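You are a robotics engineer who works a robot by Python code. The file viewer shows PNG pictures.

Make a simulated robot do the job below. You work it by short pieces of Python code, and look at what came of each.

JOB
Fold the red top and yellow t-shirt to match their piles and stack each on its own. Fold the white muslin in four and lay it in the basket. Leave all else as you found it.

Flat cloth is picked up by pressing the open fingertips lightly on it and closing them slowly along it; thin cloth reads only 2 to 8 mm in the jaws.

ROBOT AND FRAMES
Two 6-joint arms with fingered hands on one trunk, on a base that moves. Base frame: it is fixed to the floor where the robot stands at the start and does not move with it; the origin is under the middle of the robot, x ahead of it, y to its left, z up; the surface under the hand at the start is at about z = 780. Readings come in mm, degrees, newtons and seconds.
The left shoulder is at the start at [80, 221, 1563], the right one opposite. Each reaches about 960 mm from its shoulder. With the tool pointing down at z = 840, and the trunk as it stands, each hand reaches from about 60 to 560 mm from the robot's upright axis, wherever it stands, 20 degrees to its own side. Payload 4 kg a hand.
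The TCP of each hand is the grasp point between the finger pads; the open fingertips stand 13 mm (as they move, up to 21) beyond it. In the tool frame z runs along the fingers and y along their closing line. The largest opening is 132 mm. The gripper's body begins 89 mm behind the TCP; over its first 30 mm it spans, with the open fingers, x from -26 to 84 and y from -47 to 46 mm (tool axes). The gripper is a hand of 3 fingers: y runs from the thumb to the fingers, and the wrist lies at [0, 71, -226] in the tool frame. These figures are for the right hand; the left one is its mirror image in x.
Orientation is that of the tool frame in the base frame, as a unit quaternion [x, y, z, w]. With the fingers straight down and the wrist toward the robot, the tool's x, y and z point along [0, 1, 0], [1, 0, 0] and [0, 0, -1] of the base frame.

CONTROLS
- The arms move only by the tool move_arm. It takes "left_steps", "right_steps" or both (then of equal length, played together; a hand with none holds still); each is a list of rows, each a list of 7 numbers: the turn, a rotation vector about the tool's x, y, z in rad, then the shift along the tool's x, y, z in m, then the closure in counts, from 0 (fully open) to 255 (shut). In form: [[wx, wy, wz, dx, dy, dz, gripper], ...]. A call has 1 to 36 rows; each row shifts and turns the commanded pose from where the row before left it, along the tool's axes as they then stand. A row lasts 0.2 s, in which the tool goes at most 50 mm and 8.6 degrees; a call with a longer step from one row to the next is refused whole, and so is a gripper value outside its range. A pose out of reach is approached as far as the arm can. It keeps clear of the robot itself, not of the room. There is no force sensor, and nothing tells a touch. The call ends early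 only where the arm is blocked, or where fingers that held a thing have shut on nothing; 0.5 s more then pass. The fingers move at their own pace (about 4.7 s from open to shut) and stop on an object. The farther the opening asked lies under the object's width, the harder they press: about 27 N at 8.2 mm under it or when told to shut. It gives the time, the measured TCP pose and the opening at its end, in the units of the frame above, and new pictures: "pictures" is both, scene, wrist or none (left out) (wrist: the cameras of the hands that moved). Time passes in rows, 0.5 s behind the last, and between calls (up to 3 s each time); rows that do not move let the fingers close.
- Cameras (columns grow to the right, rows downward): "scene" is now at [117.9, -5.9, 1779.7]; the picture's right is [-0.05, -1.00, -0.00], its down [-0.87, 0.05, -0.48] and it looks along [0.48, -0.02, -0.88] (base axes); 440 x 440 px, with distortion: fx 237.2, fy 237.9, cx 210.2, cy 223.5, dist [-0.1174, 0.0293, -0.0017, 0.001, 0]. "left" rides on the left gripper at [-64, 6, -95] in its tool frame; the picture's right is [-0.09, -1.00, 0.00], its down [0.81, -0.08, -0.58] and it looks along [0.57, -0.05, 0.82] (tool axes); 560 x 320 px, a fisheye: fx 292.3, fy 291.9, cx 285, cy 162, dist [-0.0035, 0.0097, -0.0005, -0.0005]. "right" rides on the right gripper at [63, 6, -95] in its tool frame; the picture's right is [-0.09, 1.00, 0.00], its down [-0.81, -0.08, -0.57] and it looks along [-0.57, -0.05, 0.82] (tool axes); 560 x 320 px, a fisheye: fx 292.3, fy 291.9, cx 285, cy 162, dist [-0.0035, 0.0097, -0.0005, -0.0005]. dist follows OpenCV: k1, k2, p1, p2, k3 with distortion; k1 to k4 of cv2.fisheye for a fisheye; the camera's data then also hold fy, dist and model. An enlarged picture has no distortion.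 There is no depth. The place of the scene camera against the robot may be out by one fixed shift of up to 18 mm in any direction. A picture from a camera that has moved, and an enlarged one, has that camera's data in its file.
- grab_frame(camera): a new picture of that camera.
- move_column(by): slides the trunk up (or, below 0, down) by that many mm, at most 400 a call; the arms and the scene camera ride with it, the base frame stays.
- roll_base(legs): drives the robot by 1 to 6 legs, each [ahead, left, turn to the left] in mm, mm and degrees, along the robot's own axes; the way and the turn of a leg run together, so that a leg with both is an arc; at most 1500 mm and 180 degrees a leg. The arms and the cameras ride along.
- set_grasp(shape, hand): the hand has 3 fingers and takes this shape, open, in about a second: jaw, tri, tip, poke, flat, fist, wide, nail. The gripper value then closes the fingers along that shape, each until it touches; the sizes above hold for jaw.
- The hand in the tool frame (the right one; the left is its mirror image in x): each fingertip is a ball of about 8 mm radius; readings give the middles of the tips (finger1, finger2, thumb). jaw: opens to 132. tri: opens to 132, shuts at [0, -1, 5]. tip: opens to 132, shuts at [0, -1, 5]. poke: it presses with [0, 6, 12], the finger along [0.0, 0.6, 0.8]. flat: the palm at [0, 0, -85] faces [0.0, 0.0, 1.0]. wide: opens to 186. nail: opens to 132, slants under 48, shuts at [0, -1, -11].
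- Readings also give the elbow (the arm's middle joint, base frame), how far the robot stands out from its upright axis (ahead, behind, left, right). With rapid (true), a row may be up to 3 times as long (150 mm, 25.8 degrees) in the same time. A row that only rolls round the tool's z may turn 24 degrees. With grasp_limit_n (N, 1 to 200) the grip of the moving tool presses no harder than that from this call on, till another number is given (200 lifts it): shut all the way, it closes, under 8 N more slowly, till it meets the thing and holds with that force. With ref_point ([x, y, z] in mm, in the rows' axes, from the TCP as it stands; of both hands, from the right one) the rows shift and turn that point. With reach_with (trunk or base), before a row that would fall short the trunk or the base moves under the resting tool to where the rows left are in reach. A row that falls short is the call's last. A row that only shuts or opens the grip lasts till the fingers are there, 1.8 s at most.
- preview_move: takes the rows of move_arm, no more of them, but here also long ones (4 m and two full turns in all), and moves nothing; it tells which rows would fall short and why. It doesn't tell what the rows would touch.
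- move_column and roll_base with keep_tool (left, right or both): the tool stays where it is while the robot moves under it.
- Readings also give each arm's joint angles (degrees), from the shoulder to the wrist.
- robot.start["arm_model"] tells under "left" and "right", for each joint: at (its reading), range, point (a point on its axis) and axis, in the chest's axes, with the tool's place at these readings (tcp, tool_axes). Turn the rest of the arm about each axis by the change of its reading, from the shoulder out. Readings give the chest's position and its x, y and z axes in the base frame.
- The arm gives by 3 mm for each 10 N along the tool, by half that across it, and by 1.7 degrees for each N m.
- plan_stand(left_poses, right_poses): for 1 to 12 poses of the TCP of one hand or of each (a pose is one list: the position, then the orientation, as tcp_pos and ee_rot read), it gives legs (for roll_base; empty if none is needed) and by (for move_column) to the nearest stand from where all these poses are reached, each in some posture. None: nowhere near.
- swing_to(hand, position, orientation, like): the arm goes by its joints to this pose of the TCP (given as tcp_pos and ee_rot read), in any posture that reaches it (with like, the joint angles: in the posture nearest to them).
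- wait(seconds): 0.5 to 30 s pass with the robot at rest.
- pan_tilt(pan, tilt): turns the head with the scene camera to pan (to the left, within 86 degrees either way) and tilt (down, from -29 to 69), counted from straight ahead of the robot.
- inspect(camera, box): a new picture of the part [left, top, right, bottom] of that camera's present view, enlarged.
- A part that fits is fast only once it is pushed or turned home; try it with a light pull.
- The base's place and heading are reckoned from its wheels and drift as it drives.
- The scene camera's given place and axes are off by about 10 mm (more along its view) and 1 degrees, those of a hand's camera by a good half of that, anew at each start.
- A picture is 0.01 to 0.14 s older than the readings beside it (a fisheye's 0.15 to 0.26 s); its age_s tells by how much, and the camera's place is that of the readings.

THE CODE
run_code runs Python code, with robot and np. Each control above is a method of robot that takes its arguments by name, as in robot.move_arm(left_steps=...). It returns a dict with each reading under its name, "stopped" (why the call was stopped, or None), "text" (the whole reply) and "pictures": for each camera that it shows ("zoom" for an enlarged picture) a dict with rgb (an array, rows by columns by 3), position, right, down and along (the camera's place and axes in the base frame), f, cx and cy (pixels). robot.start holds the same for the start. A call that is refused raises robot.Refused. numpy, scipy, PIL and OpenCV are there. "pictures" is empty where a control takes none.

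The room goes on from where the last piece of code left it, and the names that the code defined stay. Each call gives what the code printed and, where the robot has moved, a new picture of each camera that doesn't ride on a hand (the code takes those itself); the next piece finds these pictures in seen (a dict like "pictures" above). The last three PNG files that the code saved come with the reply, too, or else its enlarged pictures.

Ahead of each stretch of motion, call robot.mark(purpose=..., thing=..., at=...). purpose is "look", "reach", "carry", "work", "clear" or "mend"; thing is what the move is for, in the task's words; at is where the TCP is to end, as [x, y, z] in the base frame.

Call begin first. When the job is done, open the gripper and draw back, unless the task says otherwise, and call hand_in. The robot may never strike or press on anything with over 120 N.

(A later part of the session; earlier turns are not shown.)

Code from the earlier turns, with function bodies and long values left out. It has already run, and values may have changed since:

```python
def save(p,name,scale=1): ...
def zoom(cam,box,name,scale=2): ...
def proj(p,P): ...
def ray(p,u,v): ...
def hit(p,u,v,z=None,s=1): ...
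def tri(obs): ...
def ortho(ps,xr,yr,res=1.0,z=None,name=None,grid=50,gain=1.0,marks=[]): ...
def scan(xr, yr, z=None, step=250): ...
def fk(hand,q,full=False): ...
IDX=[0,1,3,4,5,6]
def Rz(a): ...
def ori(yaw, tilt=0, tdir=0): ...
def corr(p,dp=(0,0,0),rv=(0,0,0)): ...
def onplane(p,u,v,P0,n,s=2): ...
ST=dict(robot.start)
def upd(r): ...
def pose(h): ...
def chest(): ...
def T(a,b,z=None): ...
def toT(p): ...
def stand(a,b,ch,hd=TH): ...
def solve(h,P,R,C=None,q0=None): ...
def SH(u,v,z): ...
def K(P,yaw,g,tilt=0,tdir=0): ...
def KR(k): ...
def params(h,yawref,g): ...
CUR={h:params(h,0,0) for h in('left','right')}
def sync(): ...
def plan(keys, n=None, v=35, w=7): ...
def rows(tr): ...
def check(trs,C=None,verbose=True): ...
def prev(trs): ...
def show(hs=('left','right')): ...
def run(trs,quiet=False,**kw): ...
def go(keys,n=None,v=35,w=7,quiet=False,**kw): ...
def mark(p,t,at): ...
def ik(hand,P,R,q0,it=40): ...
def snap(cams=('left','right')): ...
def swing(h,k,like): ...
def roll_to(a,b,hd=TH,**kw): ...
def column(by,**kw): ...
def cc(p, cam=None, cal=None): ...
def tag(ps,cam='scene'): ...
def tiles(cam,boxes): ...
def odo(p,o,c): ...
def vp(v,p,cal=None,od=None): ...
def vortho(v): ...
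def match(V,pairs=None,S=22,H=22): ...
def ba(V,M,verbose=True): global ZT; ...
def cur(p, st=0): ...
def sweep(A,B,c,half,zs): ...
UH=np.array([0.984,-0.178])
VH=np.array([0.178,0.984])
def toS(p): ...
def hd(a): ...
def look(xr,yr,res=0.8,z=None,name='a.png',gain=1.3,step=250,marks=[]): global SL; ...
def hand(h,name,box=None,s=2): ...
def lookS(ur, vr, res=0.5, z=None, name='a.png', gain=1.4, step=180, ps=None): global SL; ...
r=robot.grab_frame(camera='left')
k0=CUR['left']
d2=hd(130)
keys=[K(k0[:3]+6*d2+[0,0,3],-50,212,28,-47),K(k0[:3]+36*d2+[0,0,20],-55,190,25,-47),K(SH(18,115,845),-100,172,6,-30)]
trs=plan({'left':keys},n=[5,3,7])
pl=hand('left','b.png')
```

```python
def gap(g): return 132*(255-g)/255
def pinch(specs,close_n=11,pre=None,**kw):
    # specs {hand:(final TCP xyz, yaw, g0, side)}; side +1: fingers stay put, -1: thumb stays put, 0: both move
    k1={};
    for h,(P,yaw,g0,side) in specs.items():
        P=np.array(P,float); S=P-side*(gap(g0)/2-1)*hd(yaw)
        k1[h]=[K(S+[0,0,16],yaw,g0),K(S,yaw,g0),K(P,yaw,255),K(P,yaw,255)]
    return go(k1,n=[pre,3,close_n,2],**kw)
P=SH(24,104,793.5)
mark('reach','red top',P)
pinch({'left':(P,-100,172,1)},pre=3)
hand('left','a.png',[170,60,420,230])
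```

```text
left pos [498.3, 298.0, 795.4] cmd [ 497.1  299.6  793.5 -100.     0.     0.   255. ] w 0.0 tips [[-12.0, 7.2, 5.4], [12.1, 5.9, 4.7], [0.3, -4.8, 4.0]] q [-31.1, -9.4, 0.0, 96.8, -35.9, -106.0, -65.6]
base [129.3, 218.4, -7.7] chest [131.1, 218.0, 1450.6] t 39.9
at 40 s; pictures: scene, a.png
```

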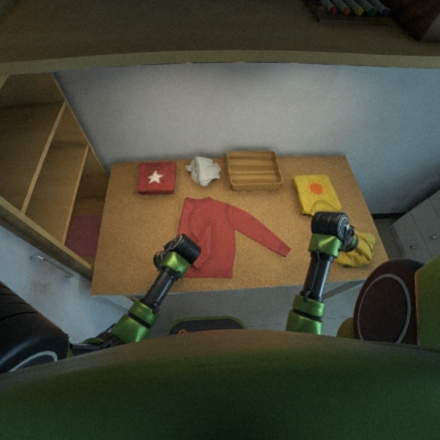

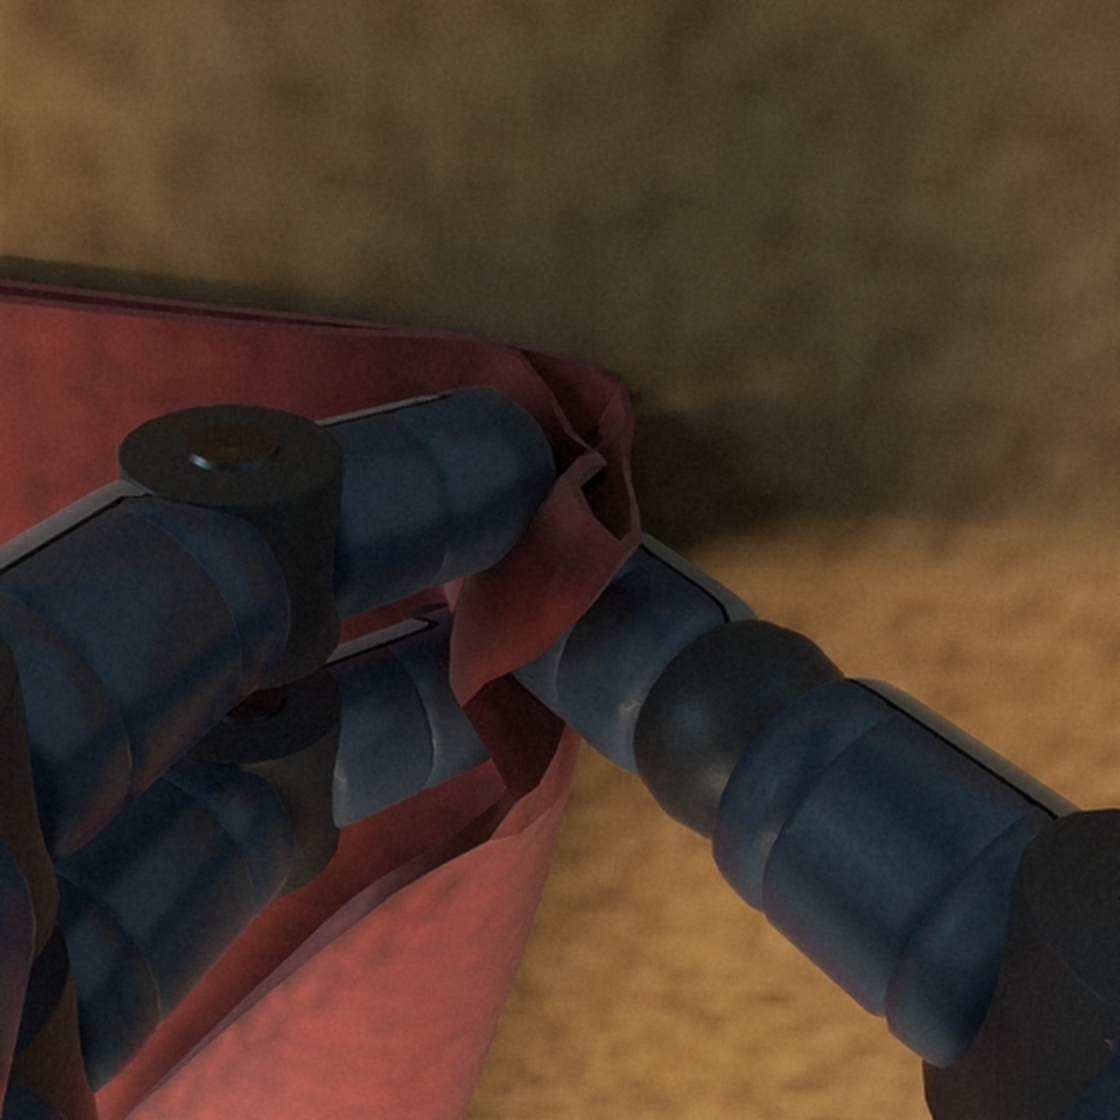

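```python
print(np.round(CUR['left'],1))
GR=np.array([487.5,-180,793.5])+35*hd(39)
kr=CUR['right'].copy(); ke=K(GR+[0,0,40],39,165,3,-20)
L=[K(SH(24,94,811),-100,255),K(SH(24,74,817),-100,255),K(SH(24,53,803),-100,255),K(SH(24,45,804),-100,215),K(SH(22,24,818),-100,205),K(SH(10,60,875),-100,190,8,-35),K(SH(-10,270,930),-100,172,20,0)]
n=[2,2,3,4,3,3,7]; f=np.cumsum(n)/sum(n)
R_=[kr+(ke-kr)*x for x in f]
trs=plan({'left':L,'right':R_},n=n); print(check(trs))
if check(trs,verbose=False):
    mark('work','red top',SH(24,53,803)); run(trs)
    lookS([-30,410],[-200,200],0.5,z=790); pr=hand('right','b.png'); ortho([pr],[440,580],[-240,-100],0.2,z=783.5,name='c.png',gain=1.2,grid=10)
```

```text
[ 497.1  299.6  793.5 -100.     0.     0.   255. ]
left 24 rows; min [ -42.  -33.   93.  -44. -115.  -84.] max [ -2.  -3. 133. -33. -82. -58.] maxstep 8.0 bad [(15, 4), (16, 3)]
right 24 rows; min [   7.  -13.   91.  -45. -113.  -68.] max [ 21.   2. 122. -34. -93. -61.] maxstep 2.0 bad []
False
left 24 rows; min [ -42.  -33.   93.  -44. -115.  -84.] max [ -2.  -3. 133. -33. -82. -58.] maxstep 8.0 bad [(15, 4), (16, 3)]
at 40 s; pictures: none, as the robot has not moved
```

```python
L=[K(SH(24,94,811),-100,255),K(SH(24,74,817),-100,255),K(SH(24,53,803),-100,255),K(SH(24,45,804),-100,215),K(SH(22,24,818),-100,205,3,-40),K(SH(14,60,872),-102,190,14,-38),K(SH(-10,270,930),-100,172,20,0)]
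trs=plan({'left':L,'right':R_},n=n)
if check(trs):
    mark('work','red top',SH(24,53,803)); run(trs)
    lookS([-30,410],[-200,200],0.5,z=790); pr=hand('right','b.png'); ortho([pr],[440,580],[-240,-100],0.2,z=783.5,name='c.png',gain=1.2,grid=10)
```

```text
left 24 rows; min [ -43.  -33.   93.  -44. -113.  -84.] max [ -2.  -4. 133. -33. -82. -56.] maxstep 8.0 bad []
right 24 rows; min [   7.  -13.   91.  -45. -113.  -68.] max [ 21.   2. 122. -34. -93. -61.] maxstep 2.0 bad []
left pos [494.4, 468.9, 929.6] cmd [ 493.2  469.   930.  -100.    20.     0.   172. ] w 39.7 tips [[-12.5, 28.8, 6.0], [12.9, 28.7, 5.6], [0.4, -29.7, 4.8]] q [-1.7, -33.6, 0.0, 133.3, -43.6, -82.1, -83.9]
right pos [515.4, -157.2, 833.2] cmd [ 514.7 -158.   833.5   39.     2.8   -1.   165. ] w 46.2 tips [[12.1, 30.2, 4.7], [-12.4, 30.9, 5.2], [0.5, -31.7, 4.2]] q [6.7, 1.3, 0.0, 92.4, -34.6, -112.8, -61.0]
base [129.3, 218.4, -7.7] chest [131.7, 219.0, 1450.6] t 45.3
at 45 s; pictures: scene, a.png, b.png, c.png
```

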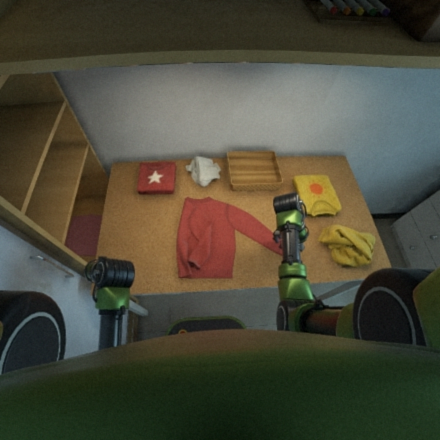

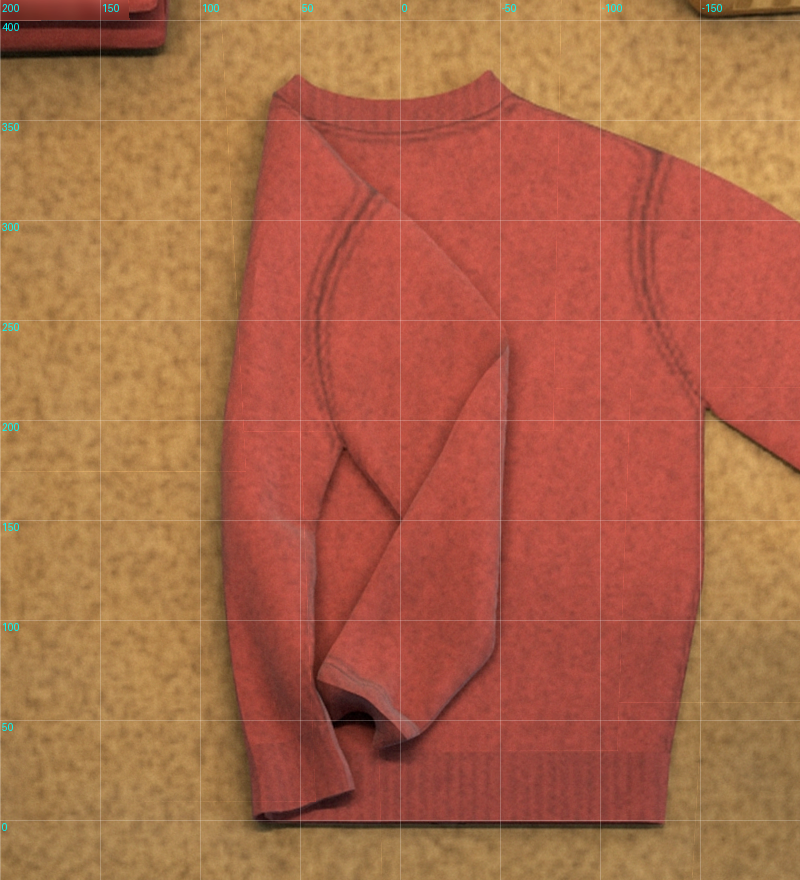

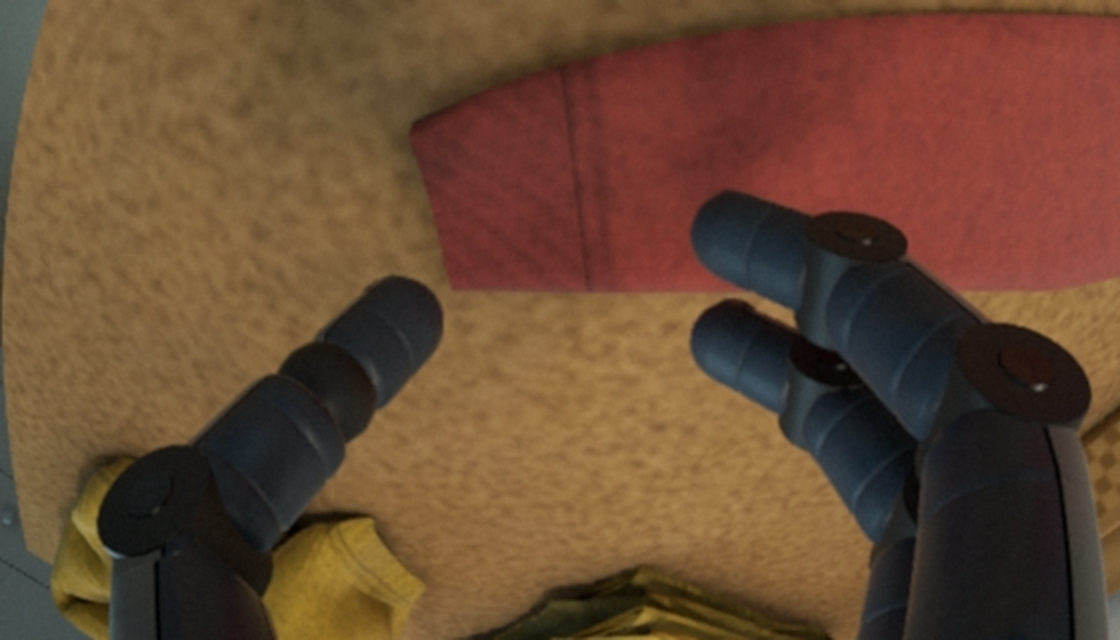

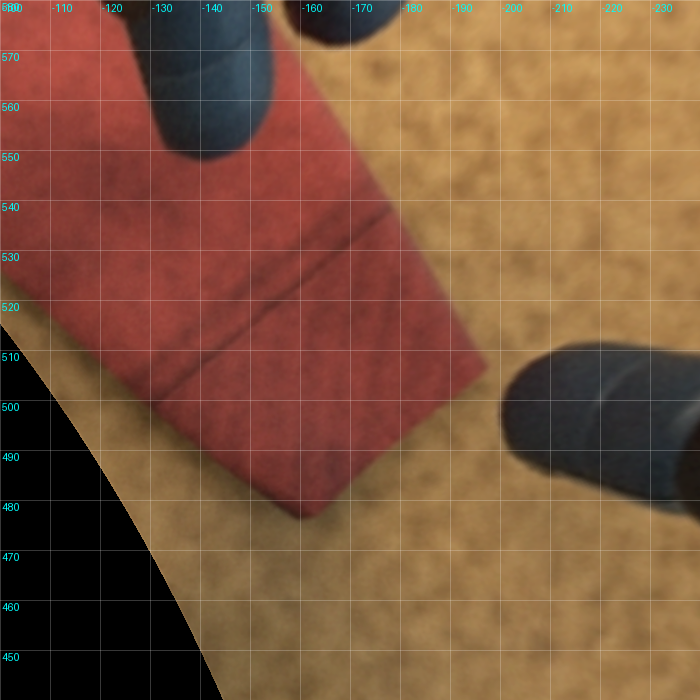

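```python
P=np.array([491,-179.5,793.3])+54*hd(39)
mark('reach','red top',P)
pinch({'right':(P,39,165,1)},close_n=12,pre=2)
hand('right','a.png',[150,60,400,230]); print(toS(P))
keys=[K(SH(150,-305,830),42,255,6,-15),K(SH(195,-200,930),52,255,20,-10),K(SH(218,-80,965),62,255,22,10),K(SH(222,60,920),72,255,15,25),K(SH(220,165,850),80,255,9,25)]
trs=plan({'right':keys},v=26,w=6); print(check(trs))
```

```text
right pos [532.8, -144.8, 793.5] cmd [ 533.  -145.5  793.3   39.     0.     0.   255. ] w 8.9 tips [[11.4, 6.9, 3.0], [-11.9, 6.7, 2.8], [0.3, -5.0, 0.6]] q [4.5, 6.1, 0.0, 79.7, -32.6, -110.0, -56.2]
base [129.3, 218.4, -7.7] chest [131.9, 219.0, 1450.6] t 49.5
[ 138.5 -327.6]
right 24 rows; min [ -45.    2.   16.  -37. -115.  -56.] max [  5.  52. 104. -27. -90. -34.] maxstep 25.0 bad [(8, 3), (9, 6), (10, 9), (11, 10), (12, 11), (13, 10), (14, 10), (15, 9), (16, 7), (17, 4), (24, 13)]
False
at 50 s; pictures: scene, a.png
```

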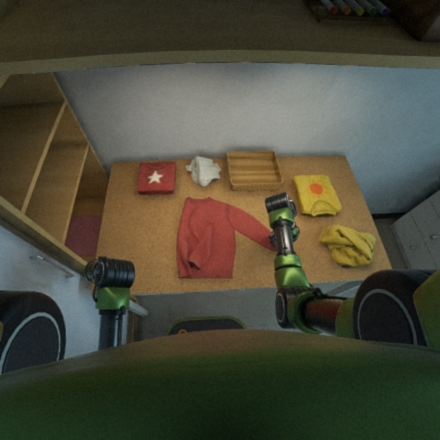

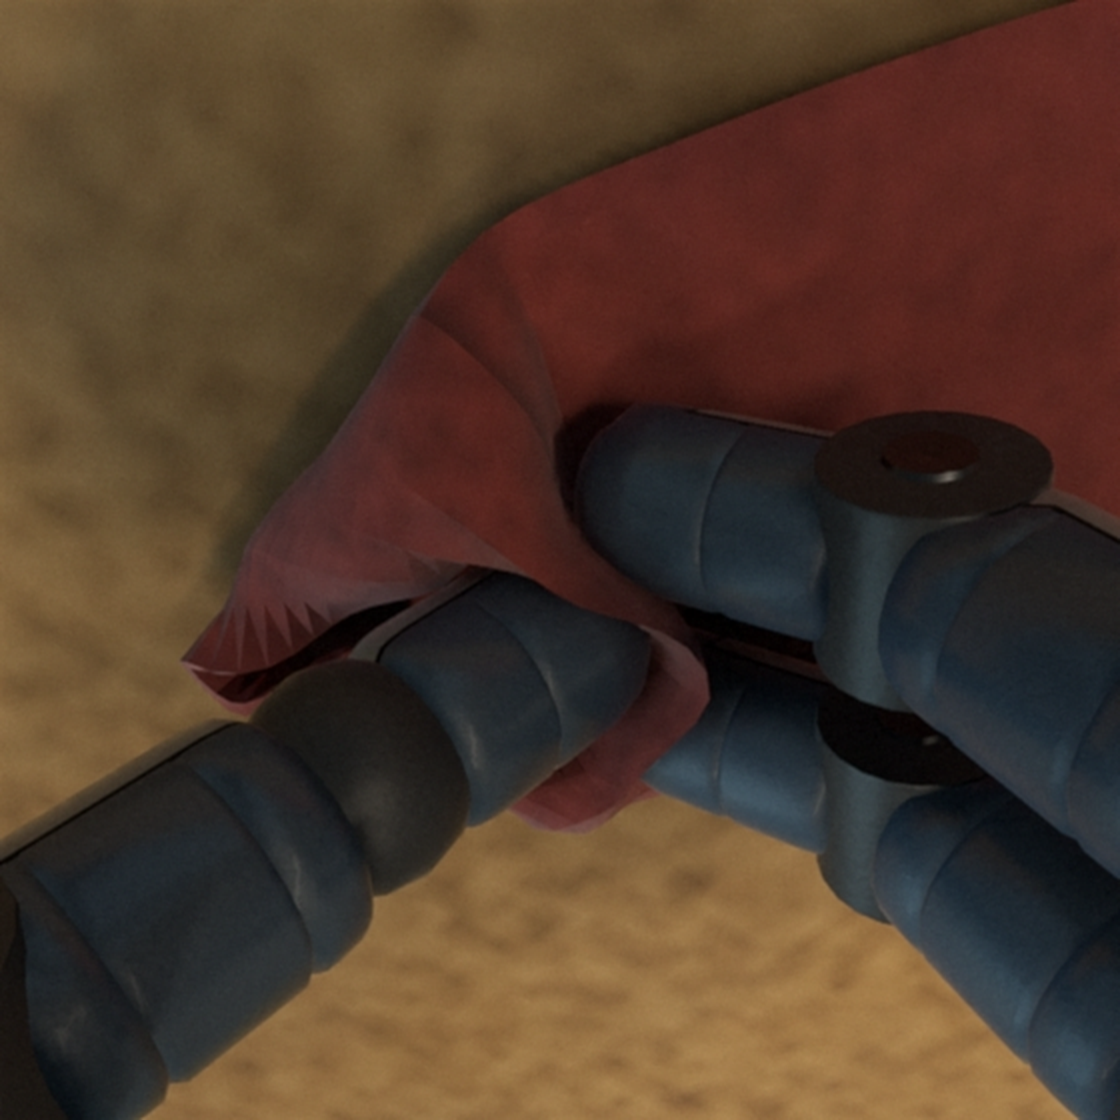

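```python
keys=[K(SH(148,-305,830),42,255,8,-15),K(SH(185,-205,935),52,255,26,-8),K(SH(215,-85,968),62,255,30,12),K(SH(222,55,922),72,255,23,25),K(SH(218,167,850),80,255,18,32)]
trs=plan({'right':keys},v=26,w=6)
if check(trs):
    mark('work','red top',keys[-1]); run(trs)
    lookS([-30,410],[-200,200],0.5,z=790); hand('right','b.png'); hand('left','c.png')
```

```text
right 25 rows; min [ -46.   -2.   36.  -36. -113.  -56.] max [  5.  41. 110. -27. -91. -35.] maxstep 9.0 bad []
right pos [698.6, 329.0, 849.4] cmd [699.2 327.  850.   80.   15.3   9.5 255. ] w 8.7 tips [[11.4, 6.9, 3.0], [-11.9, 6.7, 2.8], [0.3, -5.0, 0.6]] q [-46.0, 40.0, 0.0, 37.9, -27.2, -92.3, -34.6]
base [129.3, 218.4, -7.7] chest [132.7, 220.8, 1450.6] t 55.5
at 56 s; pictures: scene, a.png, b.png, c.png
```

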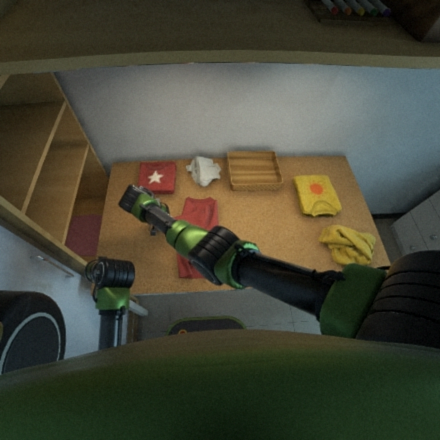

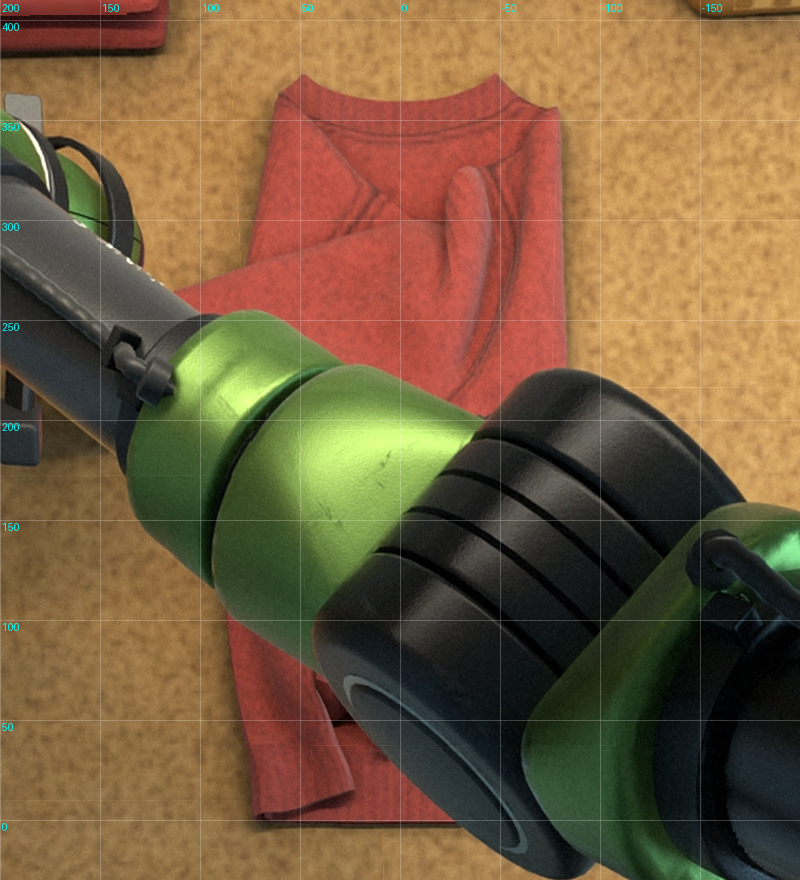

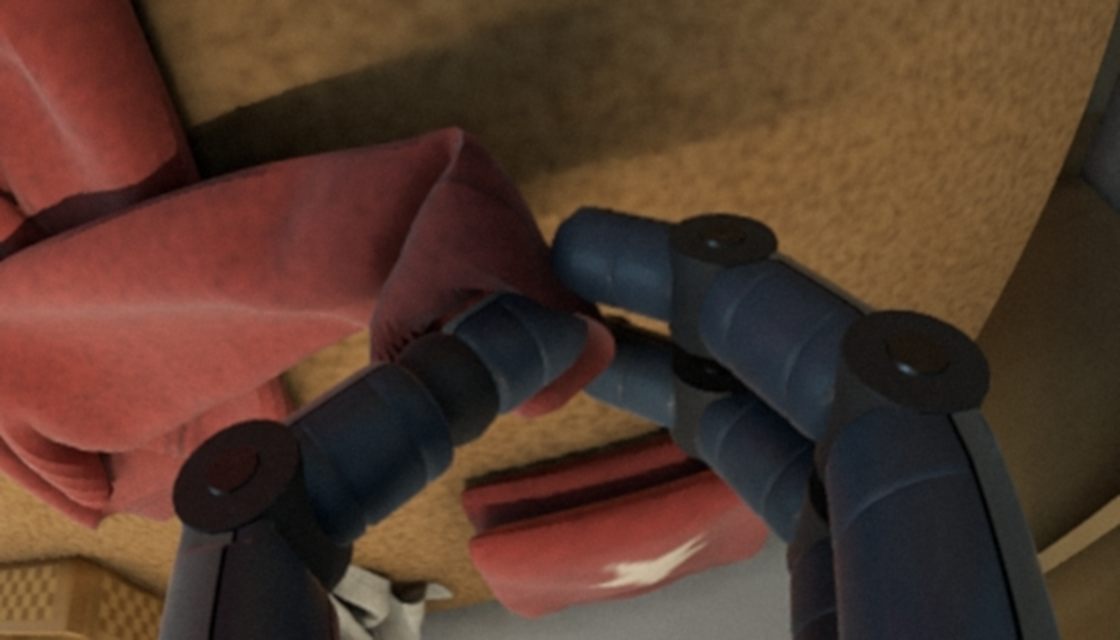

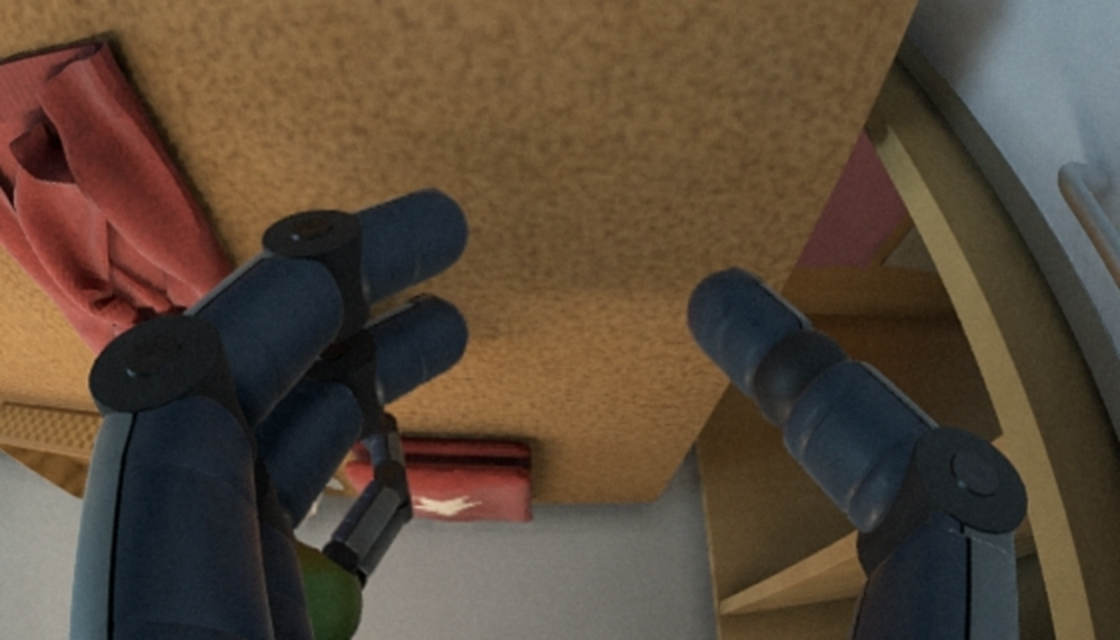

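```python
keys=[K(SH(170,168,838),90,255,12,35),K(SH(116,152,826),100,255,8,38),K(SH(104,112,868),78,255,18,35),K(SH(89,58,892),50,255,27,28),K(SH(72,2,858),22,255,30,15),K(SH(60,-32,815),4,255,30,6)]
trs=plan({'right':keys},v=22,w=7)
if check(trs):
    mark('work','red top',keys[-1]); run(trs)
    lookS([-30,410],[-200,200],0.5,z=790); hand('right','b.png')
```

```text
right 22 rows; min [ -53.   -9.   37.  -33. -115.  -52.] max [-37.  40. 103.   5. -91.  26.] maxstep 8.0 bad []
right pos [561.1, 259.8, 886.9] cmd [508.3 159.3 815.    4.   29.8   3.1 255. ] w 8.6 tips [[11.4, 6.9, 3.0], [-11.9, 6.7, 2.8], [0.3, -5.0, 0.6]] q [-47.9, 7.8, 0.0, 94.2, -17.4, -115.0, -20.5]
base [129.3, 218.4, -7.7] chest [131.9, 220.2, 1450.6] t 59.3
at 59 s; pictures: scene, a.png, b.png
```

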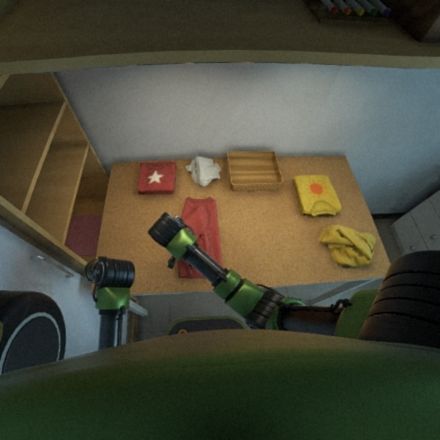

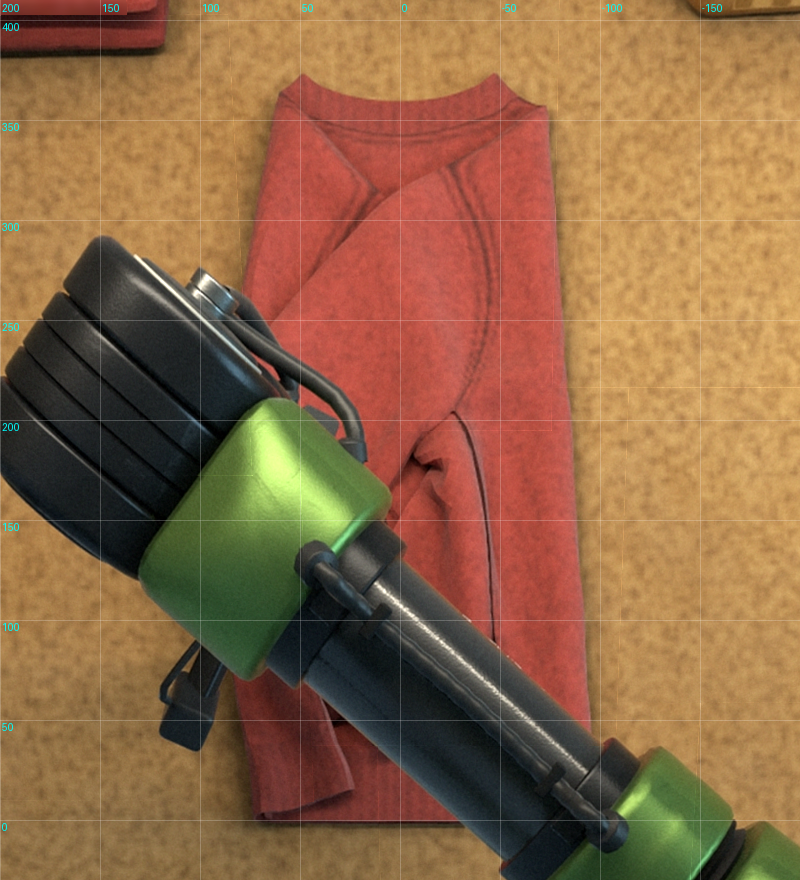

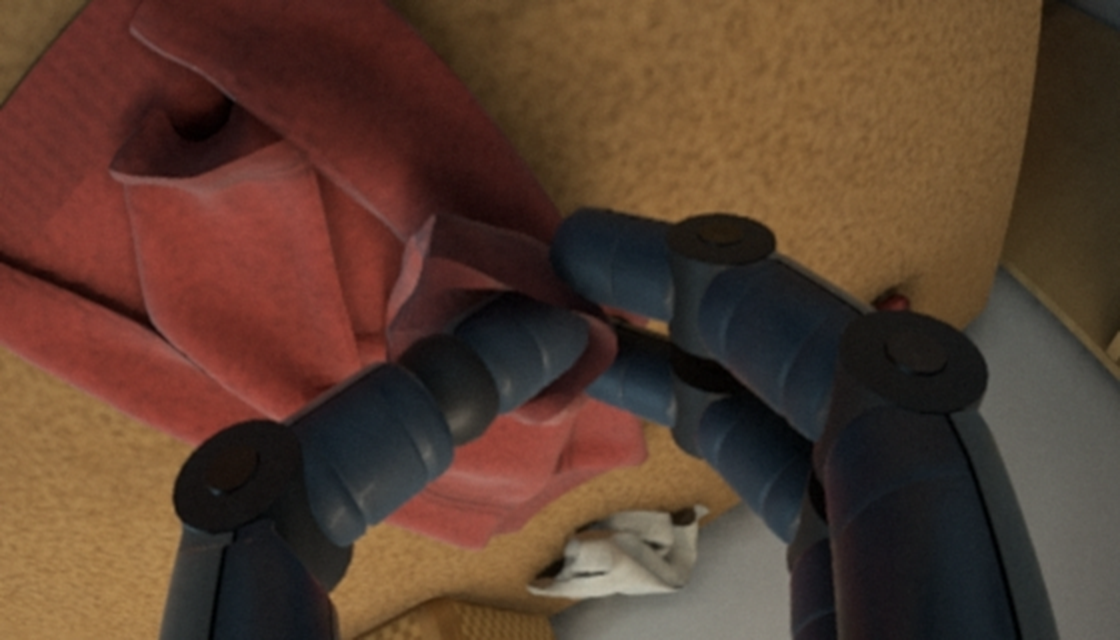

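```python
sync(); print(np.round(CUR['right'],1))
def check(trs,C=None,verbose=True):
    ok=True
    for h,tr in trs.items():
        q=np.array(ST[h+'_joint angles'],float); c,Rc=C or chest(); Q=[];bad=[]
        for j,k in enumerate(tr):
            q,e=ik(h,Rc.T@(k[:3]-c),Rc.T@KR(k),q); Q.append(q)
            if j and (e>2 or abs(q[5])>113.6 or q[3]<27 or q[3]>144 or abs(q[6])>168 or abs(q[4])>160): bad.append((j,round(e),round(q[3]),round(q[5]),round(q[6])))
        Q=np.array(Q)[:,IDX]
        if verbose or bad: print(h,len(tr)-1,'rows; min',np.round(Q.min(0)),'max',np.round(Q.max(0)),'maxstep',np.round(np.abs(np.diff(Q,axis=0)).max()),'bad',bad)
        ok&=not bad
    return ok
def run(trs,quiet=False,**kw):
    rw={h:rows(tr) for h,tr in trs.items()}; N=len(next(iter(rw.values()))); nch=int(np.ceil(N/36)); e=np.round(np.linspace(0,N,nch+1)).astype(int)
    r=robot.preview_move(**{h+'_steps':x[:e[1]] for h,x in rw.items()})
    if 'every row is in reach' not in r['text']: print(r['text']); raise Exception('preview: out of reach')
    for i0,i1 in zip(e[:-1],e[1:]):
        r=upd(robot.move_arm(**{h+'_steps':x[i0:i1] for h,x in rw.items()},**kw)); off=False
        for h in trs:
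            CUR[h]=trs[h][i1].copy(); off|=np.linalg.norm(CUR[h][:3]-pose(h)[0])>12
        if r['stopped'] or off:
            print('STOPPED',r['stopped']); print(r['text']); sync(); raise Exception('move ended early')
    if not quiet: show(list(trs))
    return r
keys=[K(SH(87,55,890),48,255,33,30),K(SH(72,4,860),22,255,36,20),K(SH(60,-30,816),4,255,32,10)]
trs=plan({'right':keys},v=22,w=7)
if check(trs):
    mark('work','red top',keys[-1]); run(trs)
    lookS([-30,410],[-200,200],0.5,z=790); hand('right','b.png')
```

```text
[561.1 259.8 886.9  59.2  21.6  12.9 255. ]
right 9 rows; min [ -47.  -10.   94.  -17. -115.  -21.] max [-37.   8. 106.   6. -97.  24.] maxstep 6.0 bad []
right pos [508.1, 160.8, 816.4] cmd [508.7 161.3 816.    4.   31.5   5.6 255. ] w 8.6 tips [[12.2, 6.1, 2.9], [-11.9, 6.7, 2.8], [0.3, -5.0, 0.6]] q [-37.3, -10.6, 0.0, 102.0, 6.4, -97.5, 25.2]
base [129.3, 218.4, -7.7] chest [131.3, 219.6, 1450.6] t 62.2
at 65 s; pictures: scene, a.png, b.png
```

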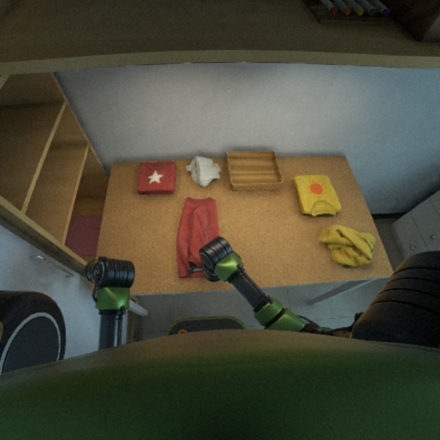

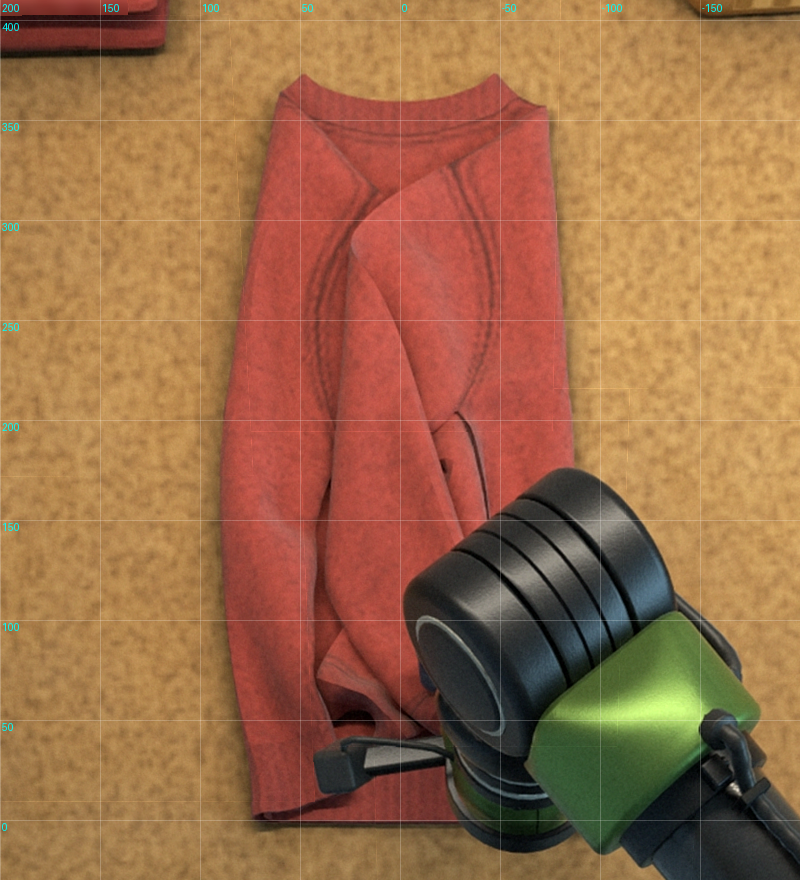

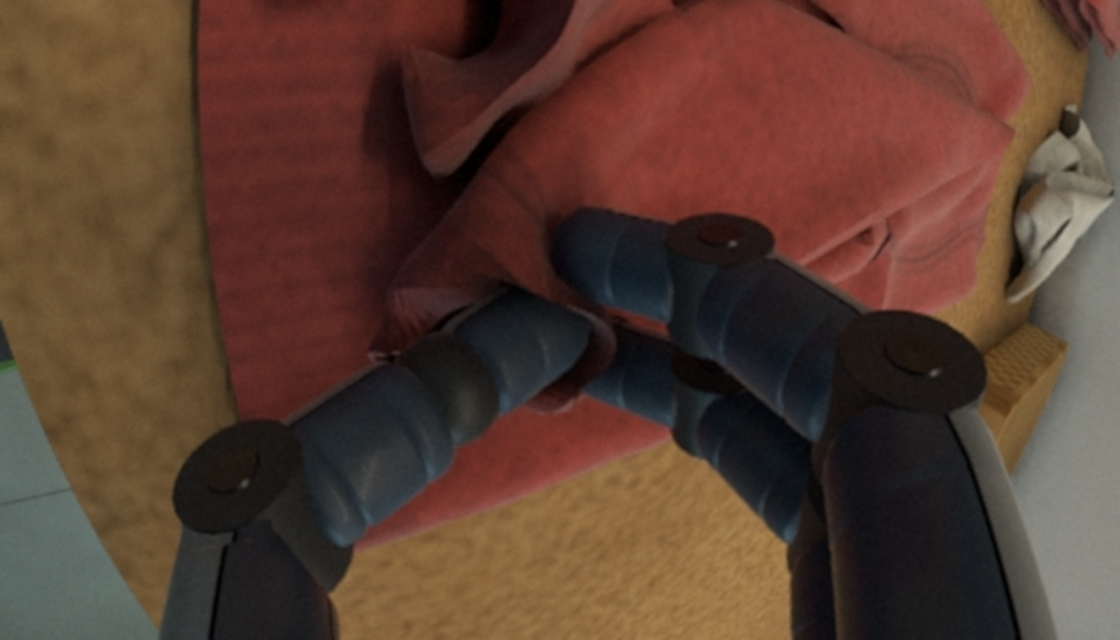

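```python
k0=CUR['right'].copy(); d2=hd(184)
keys=[K(k0[:3]+6*d2+[0,0,2],4,212,32,10),K(k0[:3]+42*d2+[0,0,16],8,195,30,10),K(SH(10,-100,868),80,180,16,15)]
trs=plan({'right':keys},n=[5,3,10])
if check(trs):
    mark('clear','red top',keys[-1]); run(trs)
    lookS([-30,410],[-200,200],0.5,z=790); pr=hand('right','b.png'); lookS([-50,250],[-150,100],0.35,z=790,name='c.png',ps=[pr])
```

```text
right 20 rows; min [ -44.  -16.  101.  -34. -115.  -48.] max [-37. -10. 115.   6. -97.  26.] maxstep 8.0 bad [(13, 0, 111, -115, 1), (14, 4, 111, -115, -7), (15, 6, 112, -115, -16), (16, 5, 112, -115, -24), (17, 2, 113, -115, -32), (18, 0, 113, -115, -38)]
at 65 s; pictures: none, as the robot has not moved
```

```python
keys=[K(k0[:3]+6*d2+[0,0,2],4,212,32,10),K(k0[:3]+42*d2+[0,0,16],8,195,31,12),K(SH(10,-110,865),80,180,24,18)]
trs=plan({'right':keys},n=[5,3,10])
if check(trs):
    mark('clear','red top',keys[-1]); run(trs)
    lookS([-30,410],[-200,200],0.5,z=790); pr=hand('right','b.png'); lookS([-50,250],[-150,100],0.35,z=790,name='c.png',ps=[pr])
```

```text
right 20 rows; min [ -44.  -22.  101.  -34. -110.  -42.] max [-37. -10. 118.   6. -97.  25.] maxstep 8.0 bad []
right pos [445.2, 91.7, 865.2] cmd [445.3  91.5 865.   80.   22.8   7.4 180. ] w 37.0 tips [[11.7, 26.5, 5.6], [-12.2, 26.9, 5.2], [0.1, -27.9, 4.2]] q [-45.0, -22.4, 0.0, 118.0, -34.3, -103.8, -41.2]
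base [129.3, 218.4, -7.7] chest [131.0, 219.4, 1450.6] t 69.7
at 70 s; pictures: scene, a.png, b.png, c.png
```

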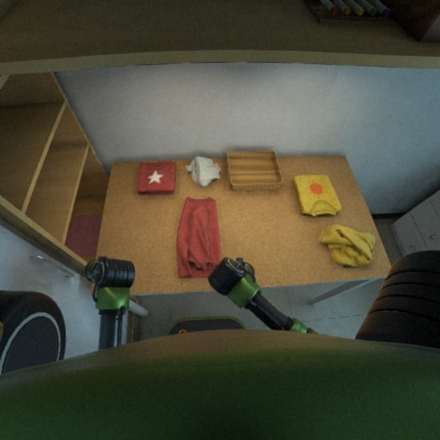

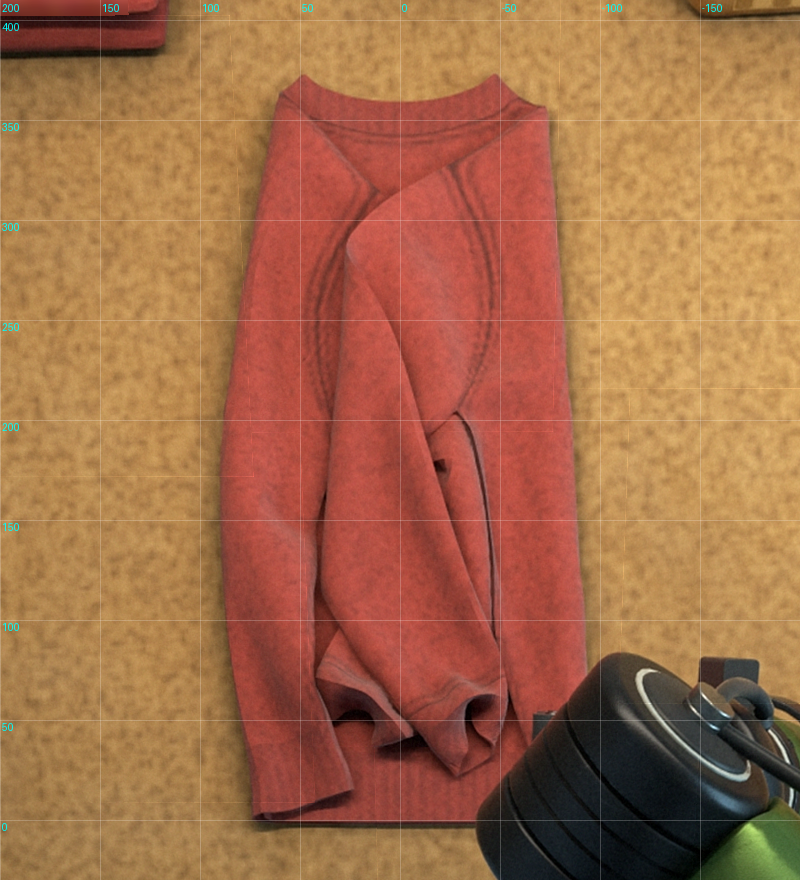

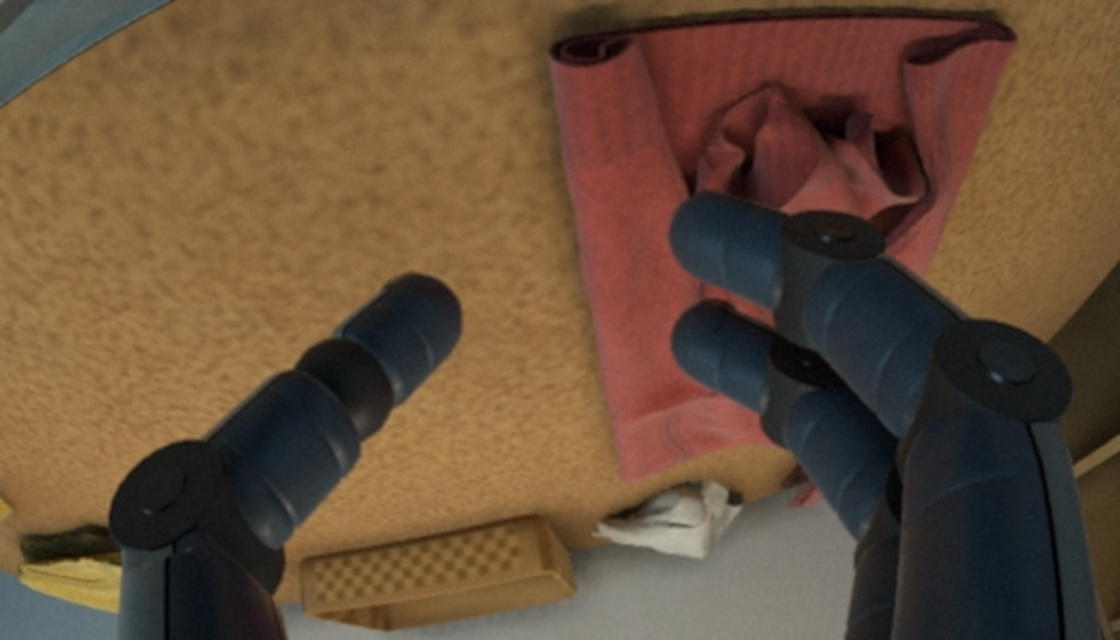

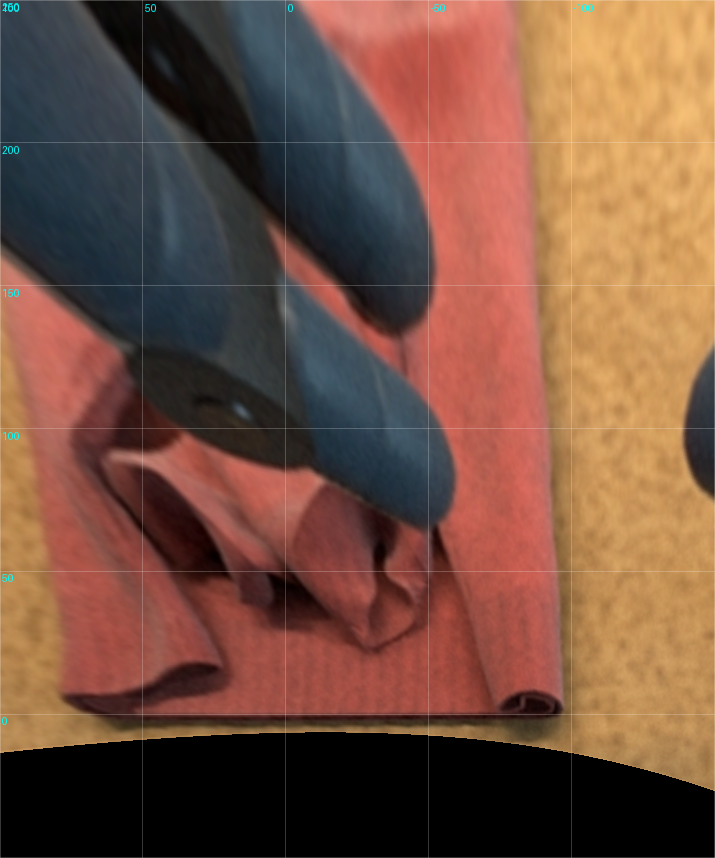

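```python
def KS(u,v,z,yaw,g,tu=0,tv=0):
    # pose in the cloth frame: yaw from UH, lean of the fingers toward +u and +v
    t=tu*UH+tv*VH; return np.array([*SH(u,v,z),yaw+np.degrees(np.arctan2(UH[1],UH[0])),t[0],t[1],g])
for ch in (1450,1380,1330):
    C=(np.array([131.5,219,ch]),chest()[1]); print(ch)
    for h,v,yaw,tv,q0 in(('left',47,-176,-9,[-25,30,0,55,-10,-60,-160]),('right',-57,176,9,[-10,30,0,55,-10,-60,-160])):
        for u,z,tu in((358,880,-5),(358,797,-8),(338,797,-5),(190,935,10),(36,815,25)):
            k=KS(u,v,z,yaw,0,tu,tv); q,e=solve(h,k[:3],KR(k),C,q0); q0=q; print('  ',h,u,z,q,e)
```

```text
1450
   left 358 880 [ -13.   32.    0.   56.   -2.  -54. -161.] 0.0
   left 358 797 [ -13.   49.    0.   11.   -2.  -27. -161.] 1.0
   left 338 797 [ -14.   52.    0.    2.   -4.  -22. -159.] 15.8
   left 190 935 [ -21.   60.    0.    2.  -15.  -55. -149.] 190.7
   left 36 815 [ -71.   15.    0.    2. -106.  -95.   -8.] 168.6
   right 358 880 [ -15.   31.    0.   58.   -6.  -55. -154.] 0.2
   right 358 797 [ -14.   44.    0.   21.   -8.  -33. -151.] 0.2
   right 338 797 [ -15.   32.    0.   43.   -9.  -40. -150.] 0.0
   right 190 935 [ -26.   -2.    0.  110.  -20.  -62. -142.] 0.0
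   right 36 815 [-54. -25.   0. 103. -67. -52. -83.] 0.0
1380
   left 358 880 [ -13.   32.    0.   69.   -2.  -66. -162.] 0.0
   left 358 797 [ -13.   35.    0.   49.   -1.  -52. -162.] 0.0
   left 338 797 [ -14.   28.    0.   60.   -2.  -54. -161.] 0.1
   left 190 935 [ -20.    0.    0.  120.  -10.  -71. -156.] 0.0
   left 36 815 [ -42.  -32.    0.  119.  -54.  -42. -105.] 0.0
   right 358 880 [ -15.   31.    0.   70.   -6.  -66. -155.] 0.0
   right 358 797 [ -14.   34.    0.   51.   -5.  -54. -154.] 0.0
   right 338 797 [ -15.   28.    0.   61.   -7.  -55. -153.] 0.1
   right 190 935 [ -26.    1.    0.  119.  -18.  -73. -146.] 0.1
   right 36 815 [-54. -27.   0. 116. -60. -57. -95.] 0.1
1330
   left 358 880 [ -13.   33.    0.   75.   -2.  -73. -162.] 0.2
   left 358 797 [ -13.   34.    0.   60.   -1.  -62. -162.] 0.3
   left 338 797 [ -14.   28.    0.   70.   -2.  -62. -161.] 0.0
   left 190 935 [ -20.    4.    0.  125.  -10.  -79. -157.] 0.0
   left 36 815 [ -42.  -33.    0.  128.  -48.  -47. -114.] 0.1
   right 358 880 [ -15.   32.    0.   76.   -5.  -74. -156.] 0.1
   right 358 797 [ -14.   33.    0.   61.   -5.  -63. -155.] 0.2
   right 338 797 [ -15.   27.    0.   70.   -6.  -63. -154.] 0.0
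   right 190 935 [ -26.    5.    0.  124.  -18.  -81. -149.] 0.0
   right 36 815 [ -54.  -27.    0.  125.  -56.  -62. -103.] 0.0
at 70 s; pictures: none, as the robot has not moved
```

```python
L=[KS(170,190,935,-130,180,12,-8),KS(359,47,905,-176,185,-5,-9)]
R_=[KS(150,-120,915,130,182,15,10),KS(359,-57,905,176,185,-5,9)]
trs=plan({'left':L,'right':R_},v=32,w=7)
if check(trs):
    mark('reach','red top',SH(359,47,835)); run(trs,quiet=True); column(-70); show()
    pl=hand('left','a.png'); pr=hand('right','b.png'); lookS([250,420],[-130,130],0.25,z=787,name='c.png',ps=[pl,pr])
```

```text
left 15 rows; min [ -13.  -33.   61.  -44.  -83. -162.] max [ -2.  32. 133.  -2. -58. -84.] maxstep 8.0 bad []
right 15 rows; min [ -44.  -22.   62.  -40. -103. -154.] max [-15.  31. 118.  -6. -59. -42.] maxstep 9.0 bad []
column None [135.2, 218.7, 1380.0]
left pos [817.1, 183.1, 835.1] cmd [ 817.1  183.1  835.1 -186.4   -6.5   -7.7  185. ] w 35.0 tips [[-12.4, 26.1, 6.2], [12.3, 26.0, 5.7], [-0.3, -26.9, 5.1]] q [-13.5, 30.7, 0.0, 63.9, -2.2, -59.2, -161.6]
right pos [798.8, 80.2, 835.1] cmd [798.8  80.2 835.1 165.5  -3.5   9.4 185. ] w 35.3 tips [[11.7, 26.6, 5.2], [-12.0, 25.9, 5.1], [-0.6, -27.2, 2.9]] q [-15.0, 30.1, 0.0, 64.8, -6.7, -60.3, -153.8]
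base [129.3, 218.4, -7.7] chest [135.2, 218.7, 1380.0] t 74.7
at 75 s; pictures: scene, a.png, b.png, c.png
```

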